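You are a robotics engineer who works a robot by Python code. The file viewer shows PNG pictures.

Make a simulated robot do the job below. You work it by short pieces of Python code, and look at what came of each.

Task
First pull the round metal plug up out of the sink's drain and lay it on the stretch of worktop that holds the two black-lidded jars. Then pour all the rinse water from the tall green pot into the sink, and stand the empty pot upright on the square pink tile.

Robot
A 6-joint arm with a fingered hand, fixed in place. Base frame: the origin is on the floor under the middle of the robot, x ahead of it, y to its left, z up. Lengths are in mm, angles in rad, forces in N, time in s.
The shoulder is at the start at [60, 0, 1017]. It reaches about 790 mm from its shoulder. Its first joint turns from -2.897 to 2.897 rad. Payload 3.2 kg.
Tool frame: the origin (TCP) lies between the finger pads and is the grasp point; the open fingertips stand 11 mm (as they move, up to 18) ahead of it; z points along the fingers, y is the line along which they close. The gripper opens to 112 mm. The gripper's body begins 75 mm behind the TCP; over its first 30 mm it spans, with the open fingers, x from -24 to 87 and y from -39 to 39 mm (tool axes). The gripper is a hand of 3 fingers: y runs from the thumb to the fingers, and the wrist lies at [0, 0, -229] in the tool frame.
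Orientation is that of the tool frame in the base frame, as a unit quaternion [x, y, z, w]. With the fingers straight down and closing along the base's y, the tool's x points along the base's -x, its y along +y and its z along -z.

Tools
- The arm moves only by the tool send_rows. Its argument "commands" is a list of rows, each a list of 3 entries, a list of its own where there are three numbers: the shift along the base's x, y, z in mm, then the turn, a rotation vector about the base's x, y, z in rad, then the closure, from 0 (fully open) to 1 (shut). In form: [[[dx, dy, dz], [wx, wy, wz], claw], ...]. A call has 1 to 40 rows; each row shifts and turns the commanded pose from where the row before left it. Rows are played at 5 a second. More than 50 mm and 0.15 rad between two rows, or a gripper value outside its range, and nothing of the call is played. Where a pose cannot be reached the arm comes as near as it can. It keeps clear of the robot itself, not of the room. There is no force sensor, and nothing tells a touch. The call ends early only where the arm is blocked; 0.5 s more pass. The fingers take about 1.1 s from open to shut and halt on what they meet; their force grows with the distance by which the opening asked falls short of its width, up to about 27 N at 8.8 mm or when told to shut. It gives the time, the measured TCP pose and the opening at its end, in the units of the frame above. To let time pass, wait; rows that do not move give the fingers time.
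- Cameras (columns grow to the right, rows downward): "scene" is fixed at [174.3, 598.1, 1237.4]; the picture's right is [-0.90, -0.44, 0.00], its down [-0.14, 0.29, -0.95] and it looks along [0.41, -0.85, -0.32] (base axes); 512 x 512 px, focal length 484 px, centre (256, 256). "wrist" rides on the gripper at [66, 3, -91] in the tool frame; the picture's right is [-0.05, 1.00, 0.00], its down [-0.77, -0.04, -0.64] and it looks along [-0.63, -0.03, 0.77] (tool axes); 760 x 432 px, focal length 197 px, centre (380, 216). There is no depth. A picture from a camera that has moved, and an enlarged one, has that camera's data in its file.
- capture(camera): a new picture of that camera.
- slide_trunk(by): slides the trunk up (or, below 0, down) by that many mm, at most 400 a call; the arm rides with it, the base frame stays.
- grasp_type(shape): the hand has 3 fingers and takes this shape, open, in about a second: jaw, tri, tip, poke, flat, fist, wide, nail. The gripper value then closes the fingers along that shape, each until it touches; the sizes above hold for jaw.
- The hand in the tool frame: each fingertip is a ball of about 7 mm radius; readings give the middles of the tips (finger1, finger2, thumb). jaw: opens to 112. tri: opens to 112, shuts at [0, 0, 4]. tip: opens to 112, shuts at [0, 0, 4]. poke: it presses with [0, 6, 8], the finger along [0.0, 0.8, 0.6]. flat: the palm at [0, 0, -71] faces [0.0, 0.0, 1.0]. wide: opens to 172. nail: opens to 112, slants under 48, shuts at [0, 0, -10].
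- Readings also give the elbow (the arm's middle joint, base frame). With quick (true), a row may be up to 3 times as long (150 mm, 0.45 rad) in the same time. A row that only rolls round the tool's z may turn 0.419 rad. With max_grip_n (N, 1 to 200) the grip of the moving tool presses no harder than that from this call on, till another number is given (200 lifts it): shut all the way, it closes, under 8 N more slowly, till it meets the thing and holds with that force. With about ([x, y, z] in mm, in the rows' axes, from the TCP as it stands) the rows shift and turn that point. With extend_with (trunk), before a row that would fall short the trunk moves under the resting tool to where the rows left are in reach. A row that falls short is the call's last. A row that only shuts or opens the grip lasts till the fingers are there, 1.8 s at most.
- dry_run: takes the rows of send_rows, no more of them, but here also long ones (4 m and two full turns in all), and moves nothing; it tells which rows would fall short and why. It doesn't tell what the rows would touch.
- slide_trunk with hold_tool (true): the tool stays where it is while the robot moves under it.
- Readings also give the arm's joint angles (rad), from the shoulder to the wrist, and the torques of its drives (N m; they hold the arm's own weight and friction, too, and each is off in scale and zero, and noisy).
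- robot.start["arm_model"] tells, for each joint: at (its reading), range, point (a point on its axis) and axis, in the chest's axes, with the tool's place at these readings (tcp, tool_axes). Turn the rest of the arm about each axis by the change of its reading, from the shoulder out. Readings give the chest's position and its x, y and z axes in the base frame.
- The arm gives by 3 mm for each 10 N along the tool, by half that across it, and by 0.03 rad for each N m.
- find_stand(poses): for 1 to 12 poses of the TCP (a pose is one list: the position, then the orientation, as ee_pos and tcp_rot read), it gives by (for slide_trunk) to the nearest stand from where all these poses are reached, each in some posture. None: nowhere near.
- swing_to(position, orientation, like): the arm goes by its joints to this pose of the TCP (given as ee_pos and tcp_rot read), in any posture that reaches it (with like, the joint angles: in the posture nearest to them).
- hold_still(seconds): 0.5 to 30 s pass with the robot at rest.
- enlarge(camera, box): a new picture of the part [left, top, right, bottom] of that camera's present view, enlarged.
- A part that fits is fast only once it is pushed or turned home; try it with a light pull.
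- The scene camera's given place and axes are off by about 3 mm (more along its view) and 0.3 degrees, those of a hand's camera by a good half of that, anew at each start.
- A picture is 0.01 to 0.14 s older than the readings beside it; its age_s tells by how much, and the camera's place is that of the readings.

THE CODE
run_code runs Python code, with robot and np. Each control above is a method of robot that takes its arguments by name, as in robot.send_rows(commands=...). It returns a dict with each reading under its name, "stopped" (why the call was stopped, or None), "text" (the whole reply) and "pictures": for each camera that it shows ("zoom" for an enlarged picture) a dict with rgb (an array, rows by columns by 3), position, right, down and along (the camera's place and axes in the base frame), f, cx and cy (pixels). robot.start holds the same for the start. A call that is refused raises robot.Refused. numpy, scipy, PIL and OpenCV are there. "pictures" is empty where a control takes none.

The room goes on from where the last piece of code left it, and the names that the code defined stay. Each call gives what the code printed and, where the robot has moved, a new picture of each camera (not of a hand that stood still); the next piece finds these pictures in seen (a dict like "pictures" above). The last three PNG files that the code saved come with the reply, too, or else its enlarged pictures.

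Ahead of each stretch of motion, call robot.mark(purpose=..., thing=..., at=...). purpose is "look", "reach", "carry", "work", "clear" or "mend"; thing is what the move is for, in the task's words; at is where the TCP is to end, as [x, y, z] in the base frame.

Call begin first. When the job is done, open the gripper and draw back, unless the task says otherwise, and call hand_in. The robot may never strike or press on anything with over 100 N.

Request:
begin()

```text
The code runs in /workdir/runs/start0.
time: 0.0
ee_pos: [340.8, -27.4, 1209.3]
tcp_rot: [0.0, 1.0, 0.0, 0.002]
finger_gap: 112.0
shape: jaw
fingertips: [[9.9, 62.5, 5.3], [-10.2, 62.5, 4.9], [0.1, -63.4, 3.5]]
joint angles: [0.098, 0.058, 0.0, 1.14, -1.009, 2.532, -2.677]
joint torques: [0.25, -5.55, 0.53, -4.28, -0.03, -0.02, -0.03]
elbow: [109.7, -6.3, 1310.9]
trunk travel left (down, up): [-500.0, 90.0]
chest position: [-0.7, -0.3, 1016.9]
chest axes: [[1.0, 0.0, 0.0], [0.0, 1.0, -0.0001], [0.0, 0.0001, 1.0]]
at 0 s; pictures: scene, wrist
```

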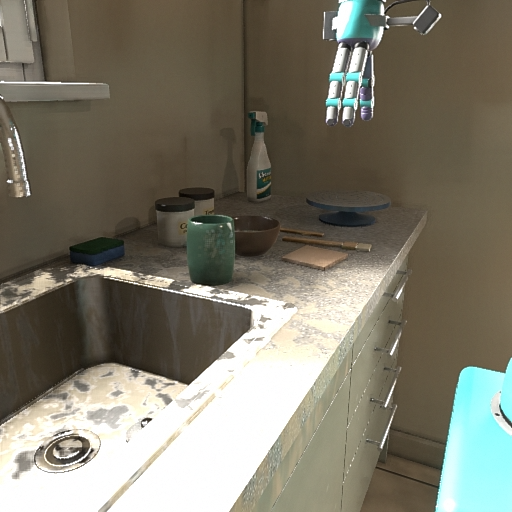

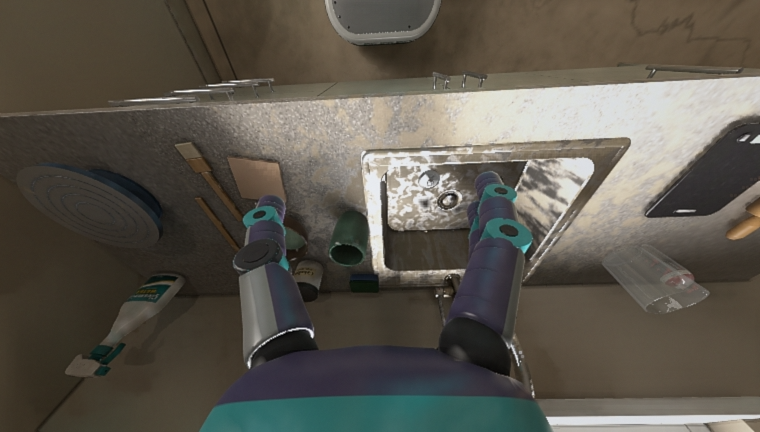

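```python
print(robot.start.keys())
for k,v in robot.start.items():
    if k!='pictures': print(k,v)
for c,p in robot.start['pictures'].items():
    print(c,{k:v for k,v in p.items() if k!='rgb'})
r1=robot.enlarge(camera='scene',box=[0,370,190,512])
r2=robot.enlarge(camera='scene',box=[140,160,380,320])
r3=robot.enlarge(camera='wrist',box=[390,140,510,260])
print(r1['text'])
```

```text
dict_keys(['stopped', 'text', 'time', 'ee_pos', 'tcp_rot', 'finger_gap', 'shape', 'fingertips', 'joint angles', 'joint torques', 'elbow', 'trunk travel left (down, up)', 'chest position', 'chest axes', 'pictures', 'arm_model'])
stopped None
text time: 0.0
ee_pos: [340.8, -27.4, 1209.3]
tcp_rot: [0.0, 1.0, 0.0, 0.002]
finger_gap: 112.0
shape: jaw
fingertips: [[9.9, 62.5, 5.3], [-10.2, 62.5, 4.9], [0.1, -63.4, 3.5]]
joint angles: [0.098, 0.058, 0.0, 1.14, -1.009, 2.532, -2.677]
joint torques: [0.25, -5.55, 0.53, -4.28, -0.03, -0.02, -0.03]
elbow: [109.7, -6.3, 1310.9]
trunk travel left (down, up): [-500.0, 90.0]
chest position: [-0.7, -0.3, 1016.9]
chest axes: [[1.0, 0.0, 0.0], [0.0, 1.0, -0.0001], [0.0, 0.0001, 1.0]]
time 0.0
ee_pos [340.8, -27.4, 1209.3]
tcp_rot [0.0, 1.0, 0.0, 0.002]
finger_gap 112.0
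shape jaw
fingertips [[9.9, 62.5, 5.3], [-10.2, 62.5, 4.9], [0.1, -63.4, 3.5]]
joint angles [0.098, 0.058, 0.0, 1.14, -1.009, 2.532, -2.677]
joint torques [0.25, -5.55, 0.53, -4.28, -0.03, -0.02, -0.03]
elbow [109.7, -6.3, 1310.9]
trunk travel left (down, up) [-500.0, 90.0]
chest position [-0.7, -0.3, 1016.9]
chest axes [[1.0, 0.0, 0.0], [0.0, 1.0, -0.0001], [0.0, 0.0001, 1.0]]
arm_model {'at': [0.09739, 0.05725, 0.0, 1.13935, -1.00863, 2.53247, -2.67681], 'range': [[-2.86234, 2.86234], [-1.46608, 2.05949], [0.0, 0.0], [0.03491, 2.56563], [-2.86234, 2.86234], [-2.86234, 2.86234], [-3.00197, 3.00197]], 'point': [[60.0, -0.1, -152.2], [60.0, -0.1, 0.1], [65.1, -0.6, 88.6], [110.6, -5.0, 293.4], [175.7, -11.4, 355.5], [340.2, -27.5, 420.5], [340.3, -27.4, 350.5]], 'axis': [[0.0, 0.0001, -1.0], [0.0972, 0.9953, 0.0001], [0.0, 0.0, 0.0], [0.0972, 0.9953, 0.0001], [0.9264, -0.0905, 0.3656], [0.7748, 0.388, -0.4991], [0.0009, 0.0009, -1.0]], 'slides': [False, False, False, False, False, False, False], 'tcp': [340.4, -27.3, 191.7], 'tool_axes': [[-1.0, 0.0008, -0.0009], [0.0008, 1.0, 0.0009], [0.0009, 0.0009, -1.0]]}
scene {'position': array([ 174.3,  598.1, 1237.4]), 'right': array([-0.8996, -0.4366,  0.    ]), 'down': array([-0.141 ,  0.2905, -0.9464]), 'along': array([ 0.4132, -0.8514, -0.3229]), 'f': 484.2, 'cx': 256.0, 'cy': 256.0, 'age_s': 0.068}
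wrist {'position': array([ 274.8,  -24.6, 1298.4]), 'right': array([ 0.0458,  0.999 , -0.    ]), 'down': array([ 0.7697, -0.0353,  0.6374]), 'along': array([ 0.6368, -0.0292, -0.7705]), 'f': 197.0, 'cx': 380.0, 'cy': 216.0, 'age_s': 0.024}
2.69 times; it has an f, cx and cy of its own
at 0 s; pictures: 002_zoom.png, 003_zoom.png, 004_zoom.png
```

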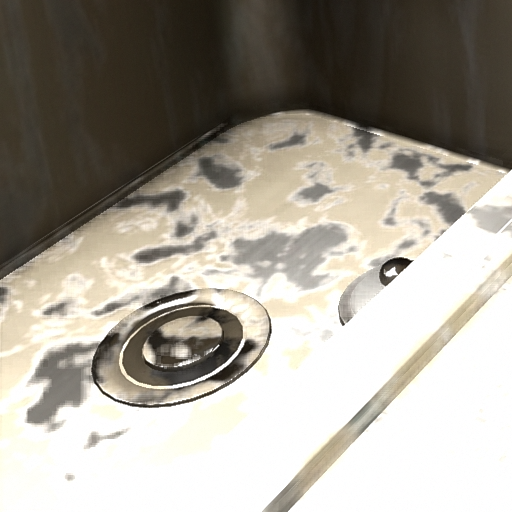

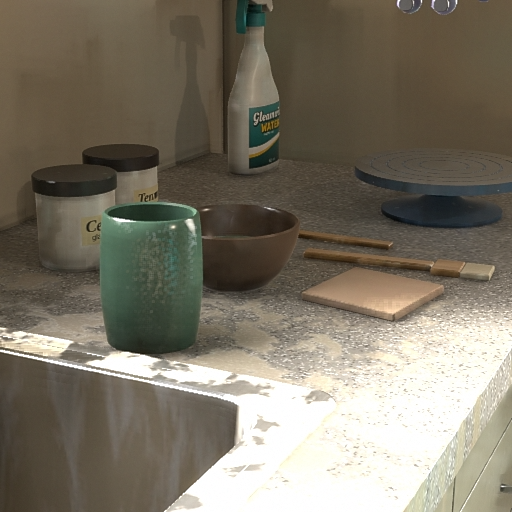

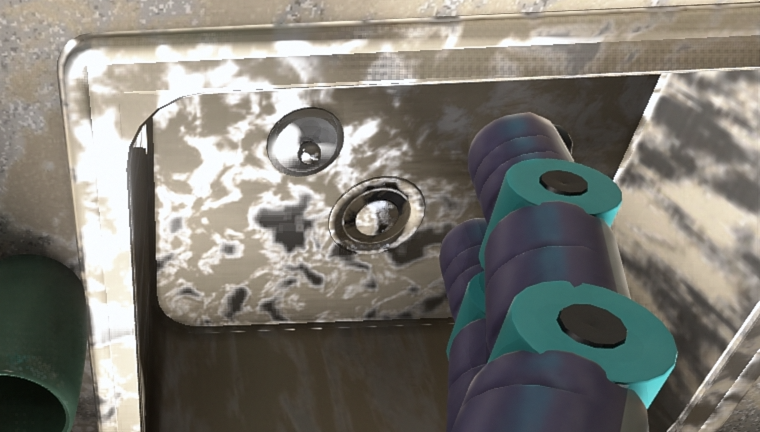

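```python
from PIL import Image
import cv2
from scipy.spatial.transform import Rotation as Rot
def ray(p,u,v):
    d=np.array(p['along'])+np.array(p['right'])*(u-p['cx'])/p['f']+np.array(p['down'])*(v-p['cy'])/p['f']
    return np.array(p['position'],float),d/np.linalg.norm(d)
def onz(p,u,v,z):
    o,d=ray(p,u,v); return o+d*(z-o[2])/d[2]
def tri(*obs):
    A=np.zeros((3,3));b=np.zeros(3);R=[]
    for p,u,v in obs:
        o,d=ray(p,u,v);M=np.eye(3)-np.outer(d,d);A+=M;b+=M@o;R.append((o,M))
    x=np.linalg.solve(A,b);return x.round(1),[round(float(np.linalg.norm(M@(x-o))),1) for o,M in R]
def proj(p,X):
    d=np.array(X,float)-p['position'];z=d@p['along']
    return np.array([p['cx']+p['f']*(d@p['right'])/z,p['cy']+p['f']*(d@p['down'])/z])
S0=robot.start['pictures']['scene'];W0=robot.start['pictures']['wrist']
Z1=r1['pictures']['zoom'];Z2=r2['pictures']['zoom'];Z3=r3['pictures']['zoom']
print({k:v for k,v in Z3.items() if k!='rgb'})
print('ring',tri((Z1,182,347),(Z3,377,215)))
print('knob',tri((Z1,397,273),(Z3,310,153)))
a=robot.enlarge(camera='scene',box=[100,390,185,475])['pictures']['zoom']
b=robot.enlarge(camera='wrist',box=[410,160,470,215])['pictures']['zoom']
c=robot.enlarge(camera='wrist',box=[200,130,400,310])['pictures']['zoom']
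```

```text
{'position': array([ 274.8,  -24.6, 1298.4]), 'right': array([ 0.0458,  0.999 , -0.    ]), 'down': array([ 0.7697, -0.0353,  0.6374]), 'along': array([ 0.6368, -0.0292, -0.7705]), 'f': 709.2, 'cx': 128.0, 'cy': 273.6, 'age_s': 0.024}
ring (array([676.7, 196.7, 737.1]), [0.1, 0.1])
knob (array([591.3, 118.1, 759.8]), [0.6, 0.6])
at 0 s; pictures: 005_zoom.png, 006_zoom.png, 007_zoom.png
```

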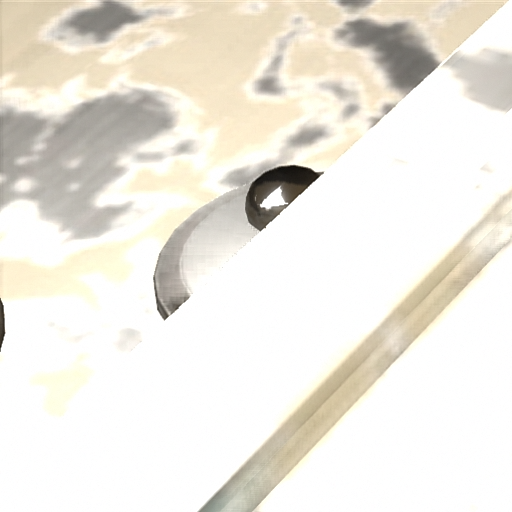

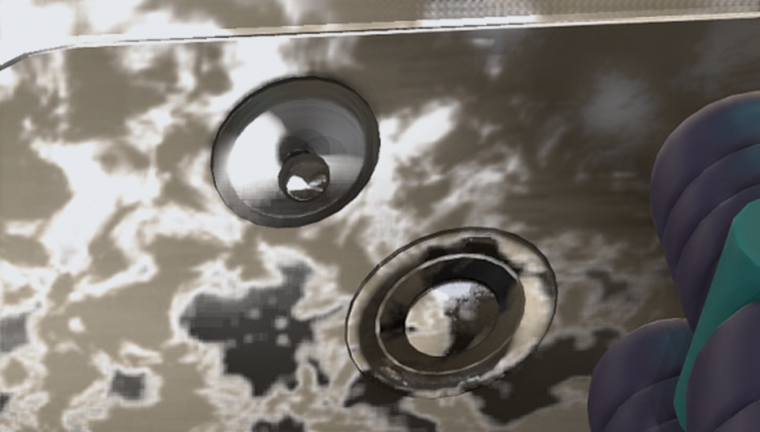

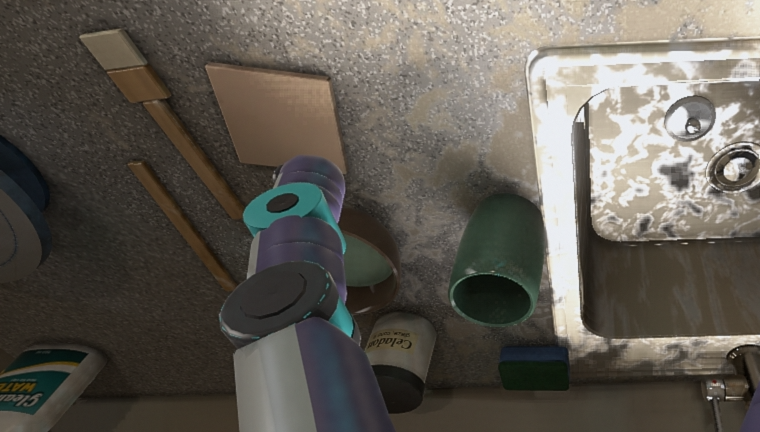

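```python
print('knob',tri((a,285,204),(b,304,176)))
print('knob dia',np.linalg.norm(onz(b,279,176,760)-onz(b,330,176,760)))
for z in (730,735,740):
    pts=np.array([onz(b,u,v,z) for u,v in [(211,165),(380,135),(310,76),(280,227),(240,101),(358,187)]])
    print(z,pts.round(1).tolist())
    print([onz(a,u,v,z).round(1) for u,v in [(154,280),(165,320),(200,210),(245,184)]])
# tile corners
for s,w in [((443,287),(207,65)),((393,315),(329,77)),((303,294),(346,172)),((356,267),(240,162))]:
    print('tile',tri((Z2,*s),(c,*w)))
print('sink corner',tri((Z2,335,397),(c,529,51)))
print('pot top',tri((Z2,151,212),(c,491,298)))
d=robot.enlarge(camera='scene',box=[170,200,260,290])['pictures']['zoom']
e=robot.enlarge(camera='wrist',box=[310,200,390,280])['pictures']['zoom']
f=robot.enlarge(camera='scene',box=[0,60,256,316])['pictures']['zoom']
```

```text
knob (array([591.7, 117.7, 758.4]), [0.6, 0.6])
knob dia 20.184992046883092
730 [[602.2, 86.2, 730.0], [591.4, 154.3, 730.0], [563.6, 122.5, 730.0], [633.7, 118.1, 730.0], [573.3, 95.6, 730.0], [615.5, 148.7, 730.0]]
[array([627.1, 128.4, 730. ]), array([614.6, 139. , 730. ]), array([634.5, 101.3, 730. ]), array([630.5,  87.4, 730. ])]
735 [[599.3, 85.2, 735.0], [588.6, 152.7, 735.0], [561.1, 121.2, 735.0], [630.5, 116.8, 735.0], [570.7, 94.5, 735.0], [612.5, 147.2, 735.0]]
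[array([622.6, 133. , 735. ]), array([610.3, 143.5, 735. ]), array([629.9, 106.2, 735. ]), array([626. ,  92.5, 735. ])]
740 [[596.4, 84.2, 740.0], [585.8, 151.2, 740.0], [558.5, 119.9, 740.0], [627.4, 115.5, 740.0], [568.1, 93.5, 740.0], [609.5, 145.6, 740.0]]
[array([618.2, 137.7, 740. ]), array([606., 148., 740.]), array([625.4, 111.1, 740. ]), array([621.6,  97.5, 740. ])]
tile (array([ 419.9, -337.7,  917.4]), [2.0, 2.0])
tile (array([ 436.4, -239.2,  918. ]), [0.5, 0.5])
tile (array([ 533.4, -259.4,  917.7]), [1.6, 1.6])
tile (array([ 515.8, -356.3,  919.4]), [1.7, 1.7])
sink corner (array([424.6, -67.5, 911.1]), [0.3, 0.3])
pot top (array([ 607.7, -113. , 1022.3]), [0.6, 0.6])
at 0 s; pictures: 008_zoom.png, 009_zoom.png, 010_zoom.png
```

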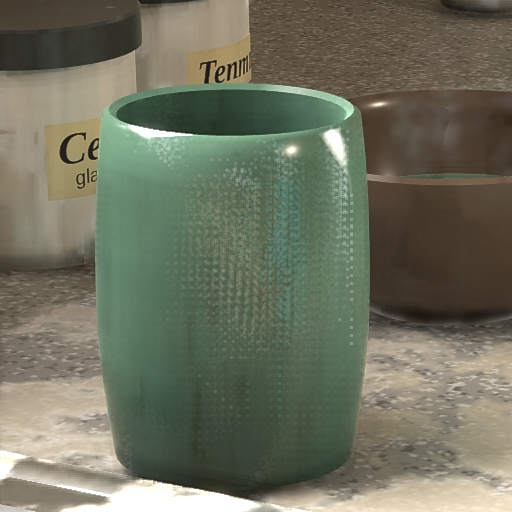

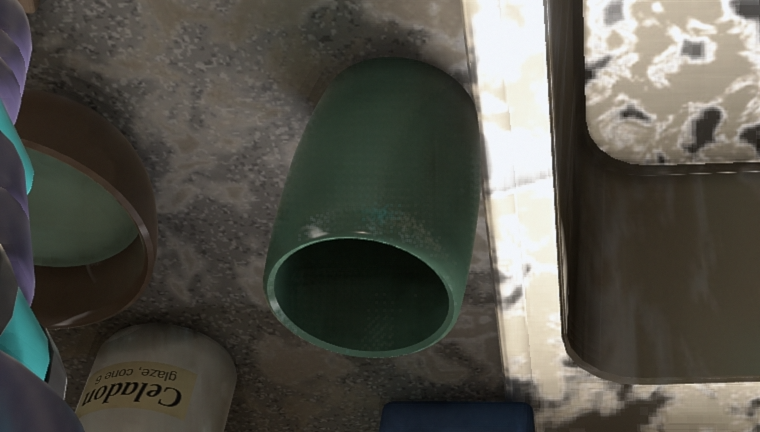

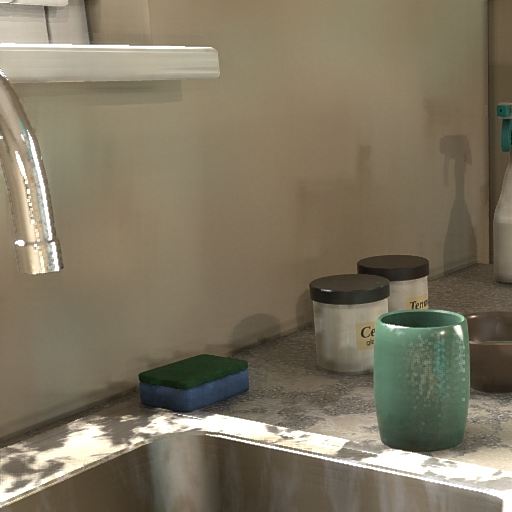

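```python
from scipy.optimize import least_squares
def circfit(obs,x0):
    def res(x):
        r=[]
        for p,pts in obs:
            for u,v in pts:
                q=onz(p,u,v,x[2]); o,dd=ray(p,u,v)
                rr=np.hypot(q[0]-x[0],q[1]-x[1]); n=np.array([q[0]-x[0],q[1]-x[1],0])/rr
                t=np.cross([0,0,1],n); m=np.cross(t,dd); m/=np.linalg.norm(m)
                r.append((rr-x[3])*abs(m@n))
        return r
    s=least_squares(res,x0);return s.x.round(1),np.round(s.fun,1)
print(circfit([(d,[(102,112),(360,113),(230,84),(230,140),(160,90),(300,90),(160,135),(300,135)]),(e,[(266,285),(458,310),(350,237),(380,358),(300,244),(420,256),(300,336),(440,341)])],[607,-113,1022,38]))
C=np.array([607.7,-113])
def prof(p,u,v):
    o,dd=ray(p,u,v);t=((C-o[:2])@dd[:2])/(dd[:2]@dd[:2]);q=o+t*dd
    return round(float(np.linalg.norm(q[:2]-C)),1),round(float(q[2]),1)
for uv in [(102,112),(360,113),(96,200),(367,200),(95,280),(370,280),(100,360),(366,360),(115,455),(353,452)]: print(uv,prof(d,*uv))
print('pot bottom front',onz(d,240,488,910),onz(e,390,57,910))
print('sink inner',[onz(W0,u,v,912).round() for u,v in [(381,172),(384,268),(392,159),(590,160),(520,270),(595,175)]])
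print('sink inner scene',[onz(S0,u,v,912).round() for u,v in [(250,310),(250,328),(100,277),(75,281),(0,310),(130,440),(200,374)]])
print('sink floor',[onz(S0,u,v,735).round() for u,v in [(115,364),(190,384),(80,372),(0,422)]])
print('sink floor',[onz(Z3,u,v,735).round() for u,v in [(160,300),(155,120),(200,325),(440,318)]])
print('counter front',[onz(W0,u,v,910).round() for u,v in [(0,116),(300,100),(700,80)]])
print('jar1',onz(f,350,366,910),'jar1 top',tri((f,349,283),(c,392,393)))
print('bowl',[onz(Z2,u,v,910).round() for u,v in [(240,283)]], tri((Z2,238,221),(c,340,262)))
print('sponge',tri((f,194,369),(c,534,378)))
print('brush',[onz(c,u,v,915).round() for u,v in [(80,35),(120,28),(240,215),(135,165),(232,290)]])
print('turntable',tri((S0,347,199),(W0,88,207)))
g=robot.enlarge(camera='wrist',box=[410,230,610,420])['pictures']['zoom']
```

```text
(array([ 609.9, -112.4, 1022.9,   38.4]), array([-0.3,  3.1, -1.4, -0.5, -1.3, -1.9, -1.1,  0.3, -0.1,  0.4, -1.3,
        0.7, -0.1, -1.9, -0.6,  1.6]))
(102, 112) (40.2, 1023.7)
(360, 113) (39.3, 1021.4)
(96, 200) (43.3, 995.7)
(367, 200) (41.1, 993.3)
(95, 280) (44.8, 969.6)
(370, 280) (41.7, 966.8)
(100, 360) (44.5, 942.9)
(366, 360) (40.0, 939.9)
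(115, 455) (41.2, 910.3)
(353, 452) (35.3, 908.2)
pot bottom front [591.74286035 -84.03840548 910.        ] [ 574.92008159 -108.85541697  910.        ]
sink inner [array([472., -31., 912.]), array([814., -36., 912.]), array([443.,  -8., 912.]), array([464., 400., 912.]), array([846., 411., 912.]), array([500., 433., 912.])]
sink inner scene [array([485., -20., 912.]), array([457.,  35., 912.]), array([797., -26., 912.]), array([824.,   9., 912.]), array([837., 151., 912.]), array([457., 299., 912.]), array([458., 169., 912.])]
sink floor [array([780., -22., 735.]), array([611., -29., 735.]), array([820.,  29., 735.]), array([827., 194., 735.])]
sink floor [array([778., -14., 735.]), array([567., -14., 735.]), array([817.,  30., 735.]), array([819., 290., 735.])]
counter front [array([ 331., -713.,  910.]), array([ 331., -165.,  910.]), array([332., 495., 910.])]
jar1 [ 798.82968438 -267.10204989  910.        ] jar1 top (array([ 789.8, -261. , 1008.4]), [0.4, 0.4])
bowl [array([ 610., -282.,  910.])] (array([ 602.7, -266.8,  977.4]), [1.8, 1.8])
sponge (array([ 875.4, -105.3,  942.5]), [0.9, 0.9])
brush [array([ 394., -429.,  915.]), array([ 390., -393.,  915.]), array([ 587., -394.,  915.]), array([ 519., -465.,  915.]), array([ 706., -464.,  915.])]
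turntable (array([ 508. , -664.9,  960. ]), [6.6, 6.6])
at 0 s; pictures: 011_zoom.png
```

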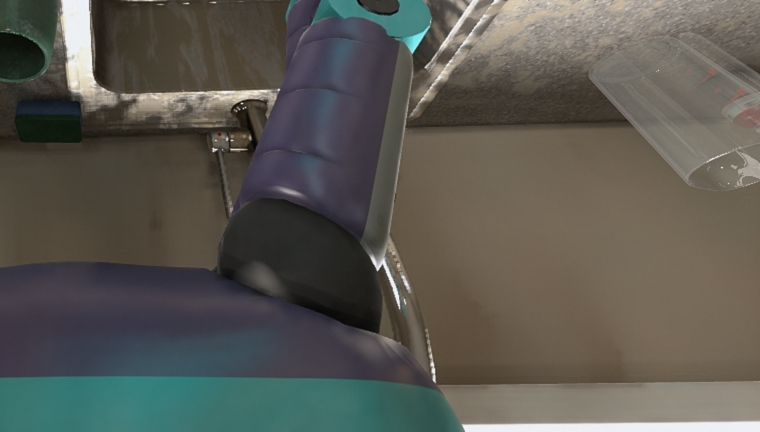

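```python
AM=robot.start['arm_model']
q0=np.array(AM['at']);PT=np.array(AM['point']);AX=np.array(AM['axis']);RNG=np.array(AM['range'])
T0=np.array(AM['tcp']);RT0=Rot.from_matrix(np.array(AM['tool_axes']).T).as_matrix()
CH=np.array(robot.start['chest position'])
def fk(q,ch=None,full=False):
    ch=CH if ch is None else ch
    R=np.eye(3);t=np.zeros(3);P=[]
    for i in range(7):
        P.append(R@PT[i]+t+ch)
        if i==2: continue
        Ri=Rot.from_rotvec(AX[i]/np.linalg.norm(AX[i])*(q[i]-q0[i])).as_matrix()
        t=t+R@(PT[i]-Ri@PT[i]);R=R@Ri
    if full: return R@T0+t+ch,R@RT0,P
    return R@T0+t+ch,R@RT0
IDX=[0,1,3,4,5,6]
def ik(p,R,qs,ch=None):
    def res(x):
        q=np.zeros(7);q[IDX]=x;pp,RR=fk(q,ch)
        return np.r_[(pp-p)/200,Rot.from_matrix(RR@R.T).as_rotvec(),1e-4*(x-np.array(qs)[IDX])]
    s=least_squares(res,np.array(qs)[IDX],method='lm');q=np.zeros(7);q[IDX]=s.x
    return q,float(np.linalg.norm(s.fun[:6]))
def ori(yaw,pitch,roll):
    # tool z: heading yaw, pitch below horizontal; roll 0 = camera up/outward
    y,p=np.radians([yaw,pitch])
    z=np.array([np.cos(p)*np.cos(y),np.cos(p)*np.sin(y),-np.sin(p)])
    x=np.array([np.sin(p)*np.cos(y),np.sin(p)*np.sin(y),np.cos(p)])
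    return np.c_[x,np.cross(z,x),z]@Rot.from_euler('z',roll,degrees=True).as_matrix()
def allik(p,R,ch=None):
    out=[];rs=np.random.RandomState(0)
    for k in range(24):
        qs=np.array([0,0.5,0,1.2,*rs.uniform(-3,3,3)])
        q,e=ik(np.array(p,float),R,qs,ch);q=(q+np.pi)%(2*np.pi)-np.pi
        if e<2e-3 and q[3]>0 and abs(q[0])<1.5 and not any(np.abs(q-o).max()<0.05 for o in out): out.append(q)
    return sorted(out,key=lambda q:-q[5])
np.set_printoptions(suppress=True,precision=2,linewidth=160)
for name,p,R in [('plug180',[592,118,758],ori(12,78,180)),('plug90',[592,118,758],ori(12,78,90)),('plug-90',[592,118,758],ori(12,78,-90)),('plug0',[592,118,758],ori(12,78,0)),
   ('lay0',[450,-155,950],ori(-20,78,0)),('lay90',[450,-155,950],ori(-20,78,90)),('lay-90',[450,-155,950],ori(-20,78,-90)),
   ('pot',[609,-112,972],ori(-11,15,0)),('pour0',[590,60,1010],ori(0,15,0)),('pour60',[590,60,1010],ori(0,12,-60)),('pour130',[590,60,1010],ori(0,10,-130)),('tile',[476,-298,980],ori(-35,15,0))]:
    for q in allik(p,R): print(name,q,'elbow',fk(q,full=True)[2][3].round())
```

```text
plug180 [-0.22  1.08  0.    1.19 -0.2   0.76 -1.76] elbow [ 330.   60. 1125.]
plug180 [-0.22  1.08  0.    1.19 -2.95 -0.76  1.78] elbow [ 330.   60. 1125.]
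plug90 [-0.22  1.08  0.    1.19 -0.2   0.76  2.96] elbow [ 330.   60. 1125.]
plug90 [-0.22  1.08  0.    1.19 -2.95 -0.76  0.21] elbow [ 330.   60. 1125.]
plug-90 [-0.22  1.08  0.    1.19 -0.2   0.76 -0.19] elbow [ 330.   60. 1125.]
plug-90 [-0.22  1.08  0.    1.19 -2.95 -0.76 -2.93] elbow [ 330.   60. 1125.]
plug0 [-0.22  1.08  0.    1.19 -0.2   0.76  1.39] elbow [ 330.   60. 1125.]
plug0 [-0.22  1.08  0.    1.19 -2.95 -0.76 -1.36] elbow [ 330.   60. 1125.]
lay0 [ 0.38  0.35  0.    1.78 -0.24  0.94  1.29] elbow [ 183.  -50. 1283.]
lay0 [ 0.38  0.35  0.    1.78 -2.88 -0.94 -1.36] elbow [ 183.  -50. 1283.]
lay90 [ 0.38  0.35  0.    1.78 -0.24  0.94  2.86] elbow [ 183.  -50. 1283.]
lay90 [ 0.38  0.35  0.    1.78 -2.88 -0.94  0.21] elbow [ 183.  -50. 1283.]
lay-90 [ 0.38  0.35  0.    1.78 -0.24  0.94 -0.29] elbow [ 183.  -50. 1283.]
lay-90 [ 0.38  0.35  0.    1.78 -2.88 -0.94 -2.93] elbow [ 183.  -50. 1283.]
pot [ 0.21  0.57  0.    2.09  2.87  0.97 -1.82] elbow [ 244.  -39. 1247.]
pot [ 0.21  0.57  0.    2.09  0.24 -0.97  1.84] elbow [ 244.  -39. 1247.]
pour0 [-0.19  0.41  0.    2.18 -3.11  0.9  -1.95] elbow [ 207.   28. 1274.]
pour0 [-0.19  0.41  0.    2.18  0.51 -0.9   1.66] elbow [ 207.   28. 1274.]
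pour60 [-0.19  0.44  0.    2.2   3.12  1.02 -3.01] elbow [ 213.   30. 1270.]
pour60 [-0.19  0.44  0.    2.2   0.52 -1.02  0.67] elbow [ 213.   30. 1270.]
pour130 [-0.2   0.46  0.    2.21  3.09  1.09  2.04] elbow [ 218.   31. 1267.]
pour130 [-0.2   0.46  0.    2.21  0.54 -1.09 -0.51] elbow [ 218.   31. 1267.]
tile [ 0.63  0.45  0.    2.3   2.83  1.07 -1.85] elbow [ 189.  -94. 1268.]
tile [ 0.63  0.45  0.    2.3   0.27 -1.07  1.87] elbow [ 189.  -94. 1268.]
at 0 s; pictures: none, as the robot has not moved
```

```python
from scipy.spatial.transform import Slerp
from scipy.interpolate import CubicSpline, PchipInterpolator
from math import comb
cmd={'p':np.array(robot.start['ee_pos'],float),'R':Rot.from_quat(robot.start['tcp_rot']).as_matrix(),'g':0.0,'q':np.array(robot.start['joint angles'])}
def ease(t): return t*t*(3-2*t)
def trap(t,a=0.3):
    t=np.clip(t,0,1);v=1/(1-a)
    return np.where(t<a,v*t*t/(2*a),np.where(t>1-a,1-v*(1-t)**2/(2*a),v*(t-a/2)))
def bez(P,s):
    n=len(P)-1;return sum(comb(n,i)*s**i*(1-s)**(n-i)*np.array(P[i],float) for i in range(n+1))
def slerp(Ra,Rb,s): return Rot.from_rotvec(Rot.from_matrix(Rb@Ra.T).as_rotvec()*s).as_matrix()@Ra
def torows(poses):
    rows=[];p,R=cmd['p'],cmd['R']
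    for pp,RR,g in poses:
        rows.append([[float(x) for x in pp-p],[float(x) for x in Rot.from_matrix(RR@R.T).as_rotvec()],float(g)]);p,R=pp,RR
    return rows
def check(poses,show=True):
    rows=torows(poses);q=cmd['q']
    for (pp,RR,g),r in zip(poses,rows):
        q2,e=ik(pp,RR,q)
        if show: print(pp.round(),'d %.0f w %.3f g %.2f'%(np.linalg.norm(r[0]),np.linalg.norm(r[1]),g),q2,'dq %.2f e %.4f'%(np.abs(q2-q).max(),e))
        q=q2
    print(robot.dry_run(commands=rows)['text'])
def go(poses,**kw):
    r=robot.send_rows(commands=torows(poses),**kw)
    cmd['p'],cmd['R'],cmd['g']=np.array(poses[-1][0],float),poses[-1][1],poses[-1][2]
    cmd['q']=np.array(r['joint angles'])
    print(r['text'])
    print('err',np.array(r['ee_pos'])-cmd['p'],(Rot.from_quat(r['tcp_rot'])*Rot.from_matrix(cmd['R']).inv()).as_rotvec().round(3).tolist())
    return r
KN=np.array([591.7,117.8,758.5])
Rp=ori(12,82,-90)
pre=KN+[0,0,70]
N=18
P=[cmd['p'],[480,60,1180],[590,118,1060],pre]
poses=[]
for i in range(1,N+1):
    s=float(trap(i/N,0.25));poses.append((bez(P,s),slerp(cmd['R'],Rp,float(trap(i/(N-3),0.25))),0.62*min(1,i/10)))
check(poses)
```

```text
[ 344.  -25. 1209.] d 4 w 0.016 g 0.06 [ 0.09  0.07  0.    1.12 -1.01  2.53 -2.65] dq 0.03 e 0.0000
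[ 354.  -19. 1206.] d 12 w 0.049 g 0.12 [ 0.07  0.1   0.    1.1  -0.99  2.52 -2.57] dq 0.08 e 0.0000
[ 371.   -8. 1201.] d 20 w 0.081 g 0.19 [ 0.03  0.15  0.    1.06 -0.96  2.49 -2.43] dq 0.13 e 0.0000
[ 394.    6. 1193.] d 28 w 0.112 g 0.25 [-0.    0.22  0.    1.   -0.93  2.45 -2.25] dq 0.18 e 0.0000
[ 422.   22. 1180.] d 35 w 0.122 g 0.31 [-0.05  0.3   0.    0.93 -0.88  2.39 -2.04] dq 0.21 e 0.0000
[ 448.   38. 1163.] d 35 w 0.122 g 0.37 [-0.08  0.38  0.    0.87 -0.83  2.32 -1.84] dq 0.20 e 0.0000
[ 473.   53. 1144.] d 35 w 0.122 g 0.43 [-0.11  0.46  0.    0.83 -0.77  2.24 -1.64] dq 0.20 e 0.0000
[ 497.   66. 1121.] d 35 w 0.122 g 0.50 [-0.14  0.53  0.    0.8  -0.72  2.15 -1.43] dq 0.20 e 0.0000
[ 518.   78. 1095.] d 36 w 0.122 g 0.56 [-0.16  0.59  0.    0.8  -0.65  2.04 -1.23] dq 0.20 e 0.0000
[ 537.   89. 1065.] d 37 w 0.122 g 0.62 [-0.17  0.65  0.    0.82 -0.59  1.91 -1.03] dq 0.20 e 0.0000
[ 553.   98. 1032.] d 38 w 0.122 g 0.62 [-0.19  0.7   0.    0.85 -0.53  1.77 -0.83] dq 0.20 e 0.0000
[567. 105. 996.] d 40 w 0.112 g 0.62 [-0.2   0.75  0.    0.9  -0.48  1.63 -0.64] dq 0.19 e 0.0000
[578. 111. 956.] d 42 w 0.081 g 0.62 [-0.21  0.81  0.    0.95 -0.43  1.49 -0.5 ] dq 0.15 e 0.0000
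[586. 115. 914.] d 43 w 0.049 g 0.62 [-0.22  0.87  0.    0.99 -0.38  1.35 -0.39] dq 0.14 e 0.0000
[590. 117. 878.] d 36 w 0.016 g 0.62 [-0.22  0.92  0.    1.03 -0.34  1.24 -0.33] dq 0.11 e 0.0000
[591. 118. 851.] d 27 w 0.000 g 0.62 [-0.22  0.96  0.    1.05 -0.32  1.16 -0.31] dq 0.08 e 0.0000
[592. 118. 834.] d 17 w 0.000 g 0.62 [-0.22  0.99  0.    1.06 -0.3   1.12 -0.29] dq 0.05 e 0.0000
[592. 118. 828.] d 6 w 0.000 g 0.62 [-0.22  1.    0.    1.06 -0.3   1.1  -0.29] dq 0.02 e 0.0000
every row is in reach
fingertips at the last pose, as now bent (base frame): [[650.0, 141.0, 832.0], [654.0, 121.0, 832.0], [531.0, 105.0, 815.0]]
at 0 s; pictures: scene, wrist
```

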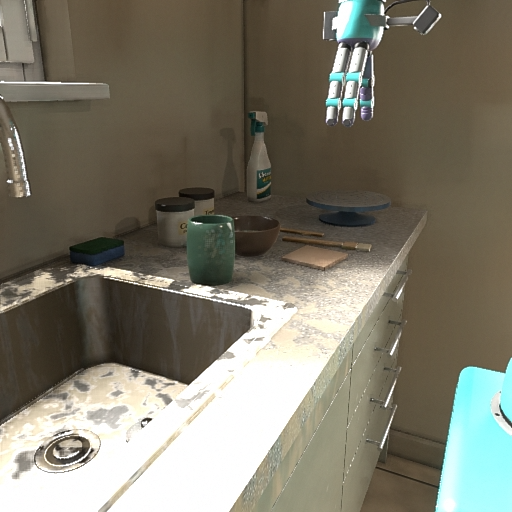

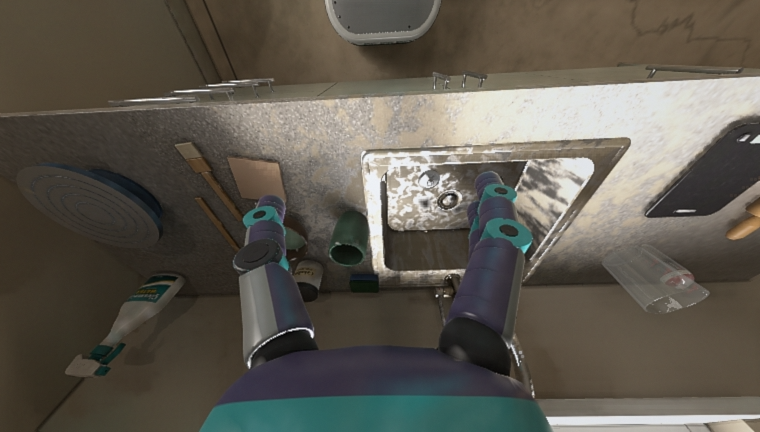

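```python
robot.mark(purpose='reach',thing='round metal plug',at=KN.tolist())
r=go(poses)
W1=r['pictures'].get('wrist');print(r['pictures'].keys())
```

```text
time: 4.0
ee_pos: [591.6, 120.1, 826.6]
tcp_rot: [0.628, 0.775, 0.056, 0.042]
finger_gap: 42.8
shape: jaw
fingertips: [[9.5, 27.8, 3.9], [-9.9, 28.5, 3.9], [0.4, -27.7, 3.0]]
joint angles: [-0.22, 0.998, 0.0, 1.072, -0.291, 1.091, -0.283]
joint torques: [0.21, -15.32, 0.61, -4.38, 0.05, -0.22, 0.03]
elbow: [319.4, 57.1, 1147.5]
joints allow a turn about the tool's z of: [3.142, -2.618]
trunk travel left (down, up): [-500.0, 90.0]
chest position: [-0.7, -0.3, 1016.9]
chest axes: [[1.0, 0.0, 0.0], [0.0, 1.0, -0.0001], [0.0, 0.0001, 1.0]]
err [-0.1  2.3 -1.9] [0.005, 0.001, -0.0]
dict_keys([])
at 4 s; pictures: scene, wrist
```

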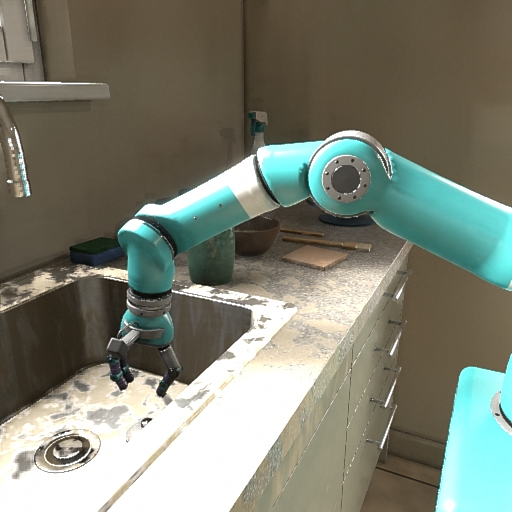

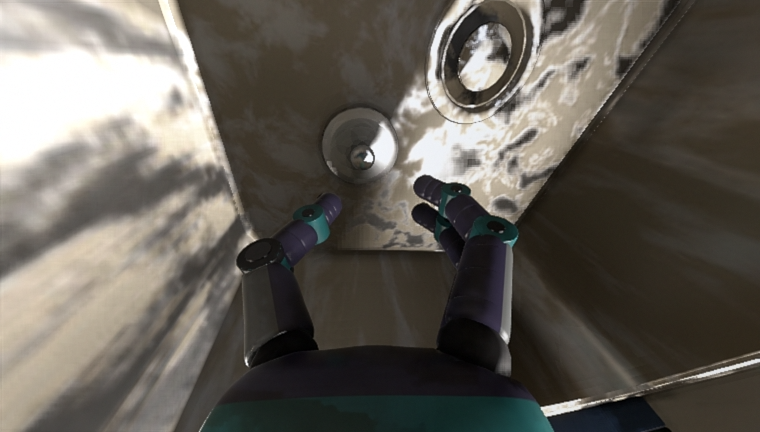

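```python
W1=seen['wrist'];print({k:v for k,v in W1.items() if k!='rgb'})
h=robot.enlarge(camera='wrist',box=[300,100,430,200])['pictures']['zoom']
print(proj(h,KN),proj(W1,KN),h['f'])
```

```text
{'position': array([568.8, 182.2, 915.6]), 'right': array([0.98, 0.16, 0.14]), 'down': array([ 0.04, -0.78,  0.62]), 'along': array([ 0.21, -0.6 , -0.77]), 'f': 197.0, 'cx': 380.0, 'cy': 216.0, 'age_s': 0.026}
[394.91 261.68] [368.45 160.58] 851.0
at 4 s; pictures: 016_zoom.png
```

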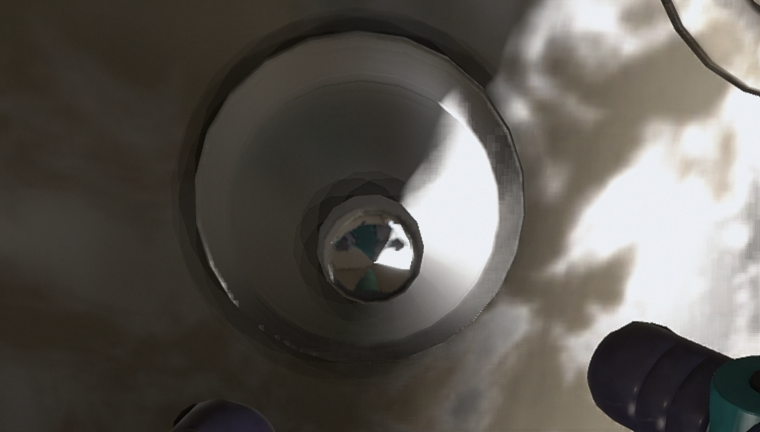

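```python
print(tri((h,371,249),(a,285,204),(b,304,176)))
print(tri((h,371,249),(b,304,176)),tri((h,371,249),(a,285,204)))
for z in (750,755,760,765): print(z,onz(h,371,249,z),np.linalg.norm(onz(h,319,249,z)-onz(h,424,249,z)))
disc_h=[(196,205),(523,190),(355,31),(360,362),(250,75),(480,90),(232,297),(490,300)]
disc_b=[(211,165),(380,135),(310,76),(280,227),(240,101),(358,187)]
disc_a=[(154,280),(165,320),(200,210),(245,184)]
print(circfit([(h,disc_h),(b,disc_b),(a,disc_a)],[592,118,735,34]))
print(circfit([(h,disc_h),(b,disc_b)],[592,118,735,34]))
# calibration check with the fingertips
Rm=Rot.from_quat(r['tcp_rot']).as_matrix();pm=np.array(r['ee_pos'])
for t in r['fingertips']:
    X=pm+Rm@np.array(t);print(X,proj(W1,X),proj(h,X),proj(S0,X))
i1=robot.enlarge(camera='scene',box=[95,345,185,450])['pictures']['zoom']
for t in r['fingertips']:
    X=pm+Rm@np.array(t);print(proj(i1,X))
i2=robot.enlarge(camera='wrist',box=[300,130,470,240])['pictures']['zoom']
for t in r['fingertips']:
    X=pm+Rm@np.array(t);print(proj(i2,X))
```

```text
(array([589.2, 118.9, 759.8]), [2.8, 0.6, 2.6])
(array([588.8, 118.7, 760.2]), [2.7, 2.7]) (array([586.6, 122.1, 763.1]), [0.5, 0.5])
750 [587.83 116.45 750.  ] 21.105405063004845
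755 [587.25 118.44 755.  ] 20.468164571972117
760 [586.68 120.42 760.  ] 19.83092408093939
765 [586.1  122.41 765.  ] 19.193683589906552
(array([588.4, 118.8, 742.7,  33.9]), array([ 1.2, -2.1,  1.6, -1.5,  1.7, -0.8, -0.2, -2.4,  1.7, -2.1, -2.3,  3. , -0.1, -1.2,  0.8,  1.1,  0.7,  1.2]))
(array([588.1, 118.7, 742.5,  33.7]), array([ 1.1, -1.5,  1.8, -1.3,  1.7, -0.3, -0.2, -1.9,  1.9, -1.7, -2.5,  3.6, -0.2, -0.7]))
[617.09 135.22 826.67] [430.5  185.35] [662.97 368.69] [122.11 386.87]
[621.79 116.39 826.66] [427.96 213.17] [651.96 488.88] [128.07 379.56]
[565.09 114.92 819.77] [332.14 203.81] [238.06 448.45] [159.81 392.69]
[168.77 204.12]
[197.84 168.46]
[352.58 232.47]
[558.73 217.33]
[548.72 326.59]
[172.46 289.84]
at 4 s; pictures: 017_zoom.png, 018_zoom.png
```

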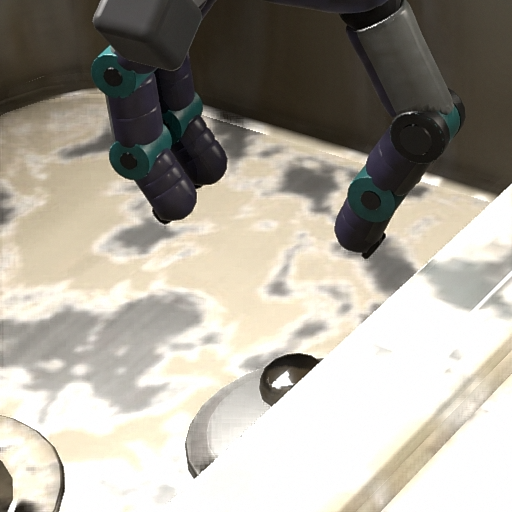

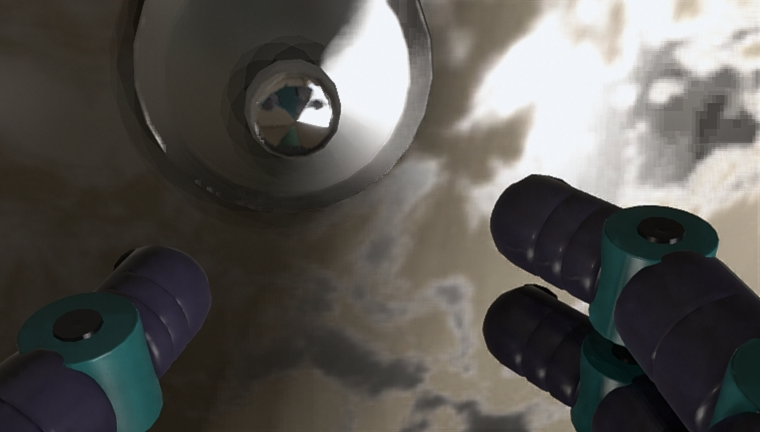

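```python
def wc(p):
    q=dict(p);q['position']=np.array(p['position'])+2.0*np.array(p['right']);return q
def sc(p):
    q=dict(p);q['position']=np.array(p['position'])-1.4*np.array(p['right'])+1.2*np.array(p['down']);return q
print(tri((wc(h),371,249),(sc(a),285,204),(wc(b),304,176)))
print(tri((wc(h),371,249),(sc(a),285,204)))
print(circfit([(wc(h),disc_h),(wc(b),disc_b),(sc(a),disc_a)],[592,118,735,34]))
for z in (757,760,763): print(onz(wc(h),371,249,z))
for z in (736,739,742):
    pts=np.array([onz(wc(h),u,v,z) for u,v in disc_h])[:,:2]
    s=least_squares(lambda x:np.linalg.norm(pts-x[:2],axis=1)-x[2],[590,118,34]);print(z,s.x,s.fun)
j=robot.enlarge(camera='wrist',box=[342,138,382,175])['pictures']['zoom']
im=Image.fromarray(np.clip((j['rgb']/255.)**0.55*255,0,255).astype('uint8'));im.save('knob.png')
```

```text
(array([590.3, 120.2, 759.4]), [1.5, 0.7, 1.6])
(array([589. , 121.4, 760.4]), [0.7, 0.7])
(array([589.7, 119.8, 742.3,  33.8]), array([ 0.7, -1.5,  0.7, -0.5,  0.7, -1. ,  0. , -1.2,  0.6, -0.8, -1.3,  2.2, -0.1, -0.9,  0.6,  1.3,  0.1,  0.6]))
[589.01 119.44 757.  ]
[588.66 120.63 760.  ]
[588.32 121.82 763.  ]
736 [589.28 117.98  34.7 ] [-0.07 -0.23  0.53  0.26 -0.03 -0.35 -0.3   0.18]
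739 [588.97 119.05  34.12] [-0.07 -0.22  0.52  0.26 -0.03 -0.34 -0.29  0.17]
742 [588.67 120.13  33.54] [-0.07 -0.22  0.51  0.25 -0.03 -0.33 -0.29  0.17]
at 4 s; pictures: knob.png
```

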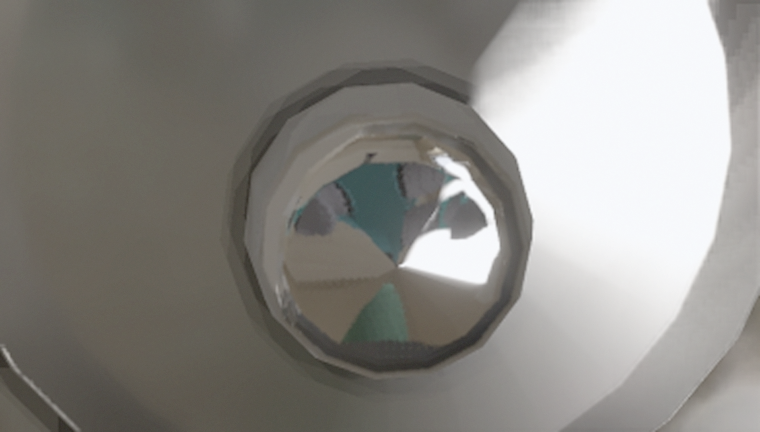

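```python
tgt=np.array([588.0,120.0,761.5])
robot.mark(purpose='reach',thing='round metal plug',at=tgt.tolist())
dlt=tgt-np.array(r['ee_pos']);p0=cmd['p'].copy()
N=6
r=go([(p0+dlt*ease(i/N),cmd['R'],0.62+0.07*min(1,i/3)) for i in range(1,N+1)])
k1=robot.enlarge(camera='wrist',box=[300,130,470,240])['pictures']['zoom']
k2=robot.enlarge(camera='scene',box=[105,380,185,460])['pictures']['zoom']
```

```text
time: 5.6
ee_pos: [585.3, 117.8, 762.7]
tcp_rot: [0.628, 0.775, 0.056, 0.043]
finger_gap: 34.0
shape: jaw
fingertips: [[10.3, 24.5, 2.9], [-9.7, 23.8, 3.6], [0.5, -24.8, 3.9]]
joint angles: [-0.22, 1.101, 0.0, 1.121, -0.234, 0.908, -0.23]
joint torques: [0.7, -14.11, 0.43, -4.38, 0.05, -0.19, 0.0]
elbow: [331.0, 60.4, 1122.3]
joints allow a turn about the tool's z of: [3.142, -2.793]
trunk travel left (down, up): [-500.0, 90.0]
chest position: [-0.9, -0.3, 1017.0]
chest axes: [[1.0, 0.0, 0.0002], [0.0, 1.0, -0.0001], [-0.0002, 0.0001, 1.0]]
err [-2.8  0.1 -0.7] [0.004, -0.001, -0.0]
at 6 s; pictures: scene, wrist, 021_zoom.png, 022_zoom.png
```

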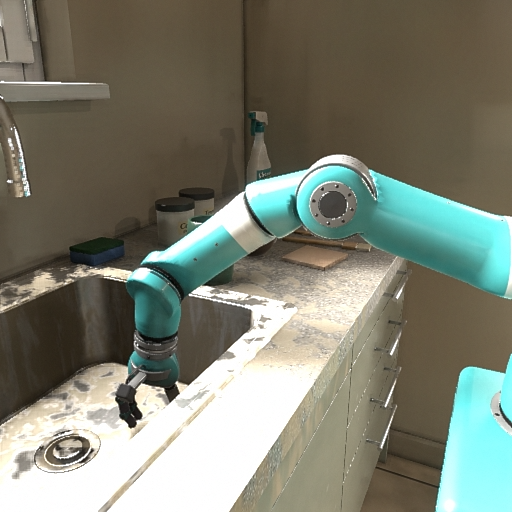

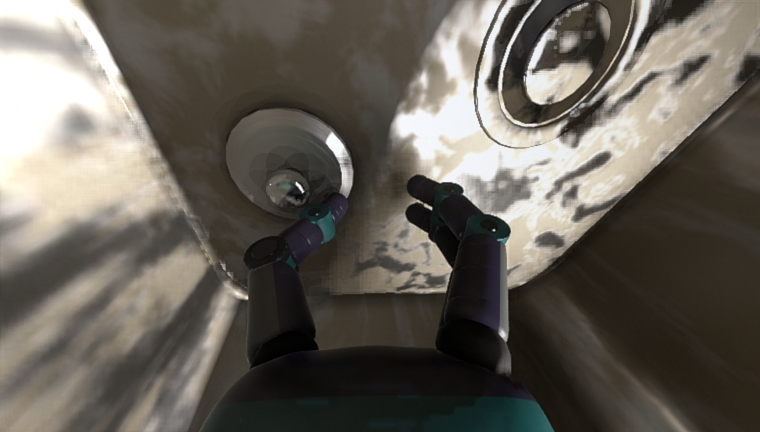

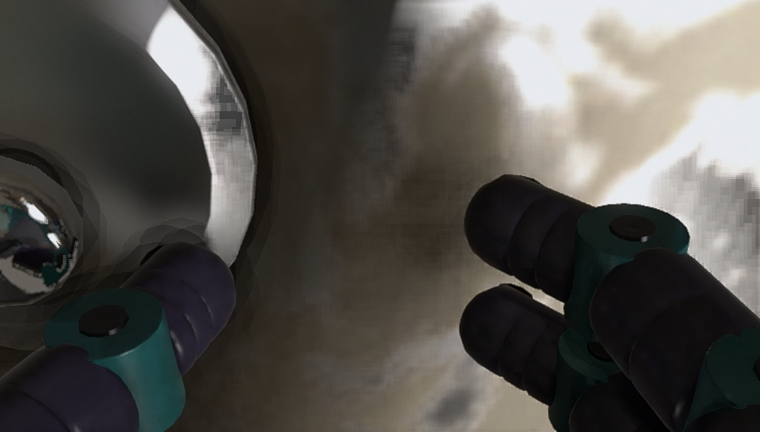

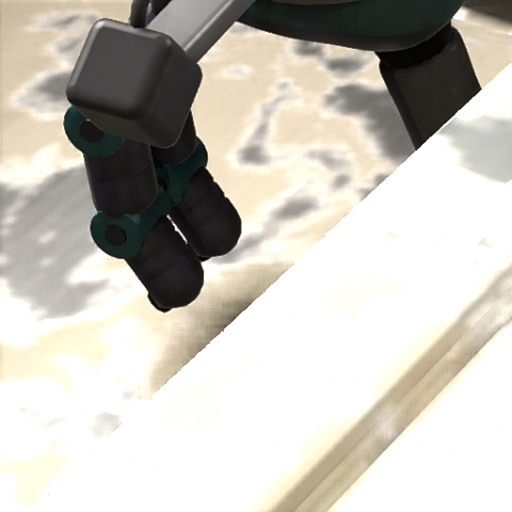

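```python
W2=seen['wrist'];print({k:v for k,v in W2.items() if k!='rgb'})
m=robot.enlarge(camera='wrist',box=[205,95,445,235])['pictures']['zoom']
def gam(p,name,g=0.55): Image.fromarray(np.clip((p['rgb']/255.)**g*255,0,255).astype('uint8')).save(name)
gam(m,'m.png');gam(W2,'w2.png')
for z in (755,760,765): print(onz(wc(W2),287,188,z))
print('ring',onz(wc(W1),484,57,737),onz(wc(W2),567,53,737))
```

```text
{'position': array([562.9, 181. , 853.4]), 'right': array([0.98, 0.16, 0.14]), 'down': array([ 0.04, -0.78,  0.62]), 'along': array([ 0.21, -0.6 , -0.77]), 'f': 197.0, 'cx': 380.0, 'cy': 216.0, 'age_s': 0.019}
[537.34 121.06 755.  ]
[538.73 124.11 760.  ]
[540.13 127.17 765.  ]
ring [674.02 199.4  737.  ] [676.86 201.23 737.  ]
at 6 s; pictures: m.png, w2.png
```

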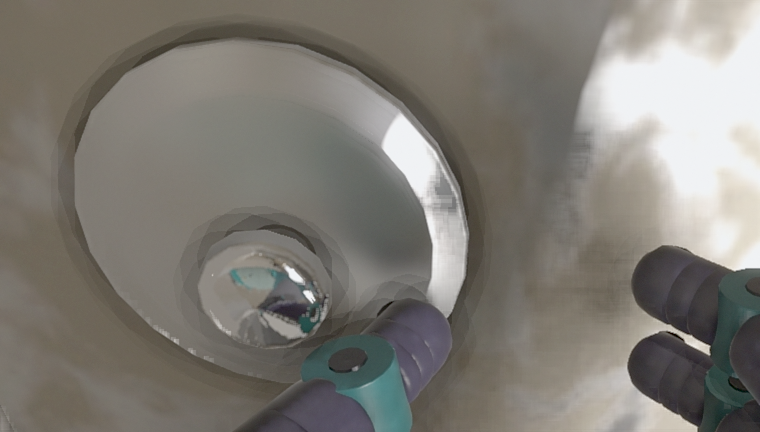

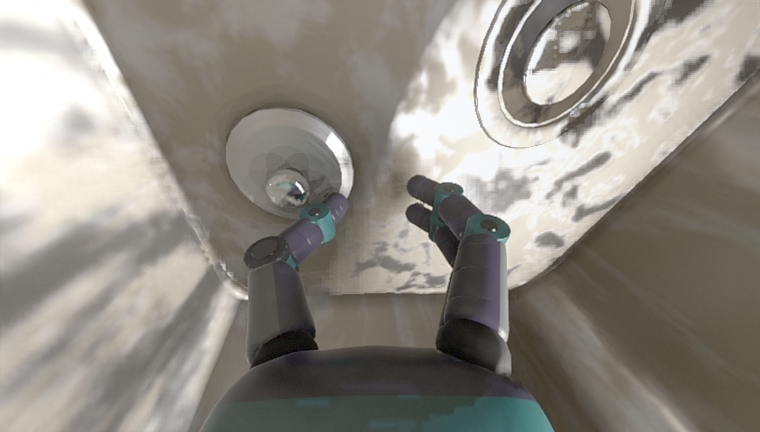

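```python
disc_m=[(75,180),(90,112),(130,68),(185,44),(240,39),(300,50),(360,76),(415,120),(455,180),(467,240),(458,295),(92,250),(140,315),(205,358)]
for z in (733,736,739,742,745):
    pts=np.array([onz(wc(m),u,v,z) for u,v in disc_m])[:,:2]
    s=least_squares(lambda x:np.linalg.norm(pts-x[:2],axis=1)-x[2],[540,118,34]);print(z,s.x,s.fun)
n1=robot.enlarge(camera='wrist',box=[450,0,690,160])['pictures']['zoom'];gam(n1,'ring.png',0.7)
n2=robot.enlarge(camera='scene',box=[25,410,110,495])['pictures']['zoom'];gam(n2,'ring2.png',0.8)
n3=robot.enlarge(camera='wrist',box=[300,90,460,230])['pictures']['zoom'];gam(n3,'old.png',0.5)
print(proj(W2,[589,120,735]),proj(n3,[589,120,735]))
```

```text
733 [537.03 118.76  37.02] [-0.27  0.01  0.09  0.1   0.07 -0.08 -0.01  0.05  0.13 -0.22 -0.01 -0.14  0.17  0.11]
736 [537.72 120.32  36.1 ] [-0.26  0.01  0.09  0.1   0.07 -0.08 -0.01  0.05  0.12 -0.21 -0.01 -0.14  0.16  0.11]
739 [538.41 121.87  35.18] [-0.26  0.01  0.09  0.09  0.07 -0.08 -0.01  0.05  0.12 -0.21 -0.01 -0.13  0.16  0.1 ]
742 [539.1  123.43  34.26] [-0.25  0.01  0.09  0.09  0.06 -0.08 -0.01  0.05  0.12 -0.2  -0.01 -0.13  0.15  0.1 ]
745 [539.79 124.98  33.34] [-0.24  0.01  0.08  0.09  0.06 -0.08 -0.01  0.05  0.12 -0.2  -0.01 -0.13  0.15  0.1 ]
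[378.79 179.38] [376.26 275.79]
at 6 s; pictures: ring.png, ring2.png, old.png
```

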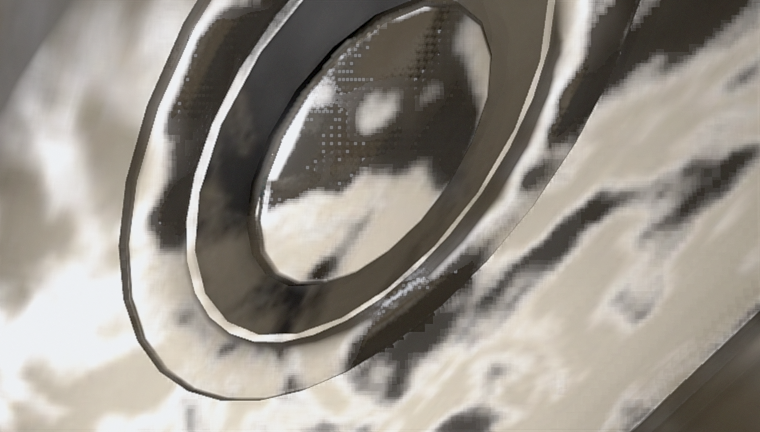

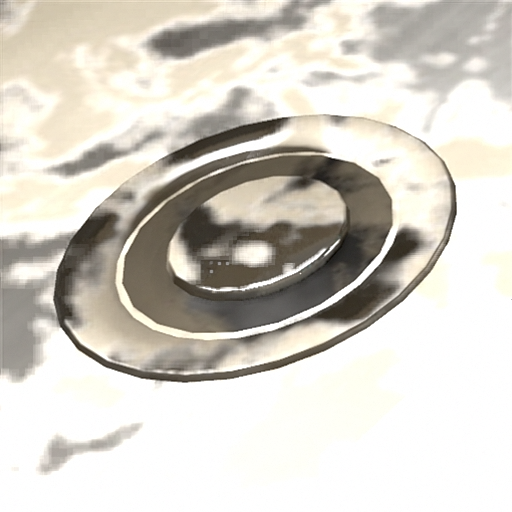

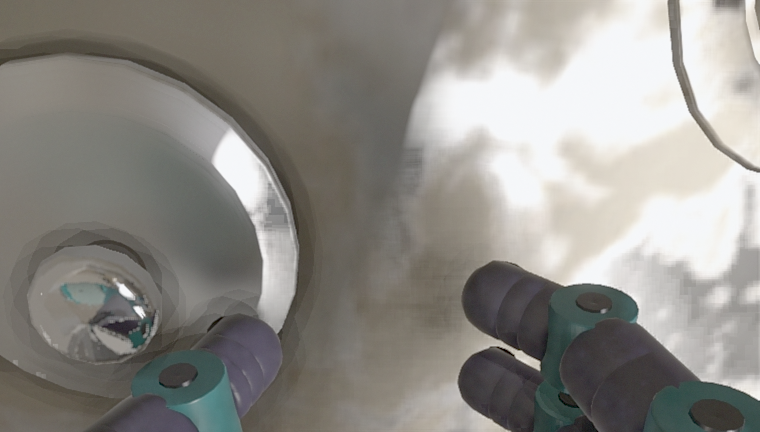

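```python
print([onz(wc(W2),u,v,734).round() for u,v in [(90,30),(140,110),(190,205),(225,270)]])
print([onz(wc(W1),u,v,734).round() for u,v in [(175,10),(205,110),(235,190)]])
print('thumb knuckle',Rm.T@(tri((W1,258,254),(i1,420,135))[0]-pm),tri((W1,258,254),(i1,420,135)))
Image.fromarray(S0['rgb'][0:140,300:460]).resize((800,700),Image.BICUBIC).save('hand0.png')
n4=robot.enlarge(camera='scene',box=[70,240,270,440])['pictures']['zoom'];gam(n4,'hand1.png',0.8)
```

```text
[array([468., 174., 734.]), array([471., 146., 734.]), array([471.,  91., 734.]), array([472.,  23., 734.])]
[array([472., 188., 734.]), array([470., 135., 734.]), array([472.,  65., 734.])]
thumb knuckle [  6.52 -47.93 -39.95] (array([538.4, 115.3, 859.5]), [1.4, 1.4])
at 6 s; pictures: hand0.png, hand1.png
```

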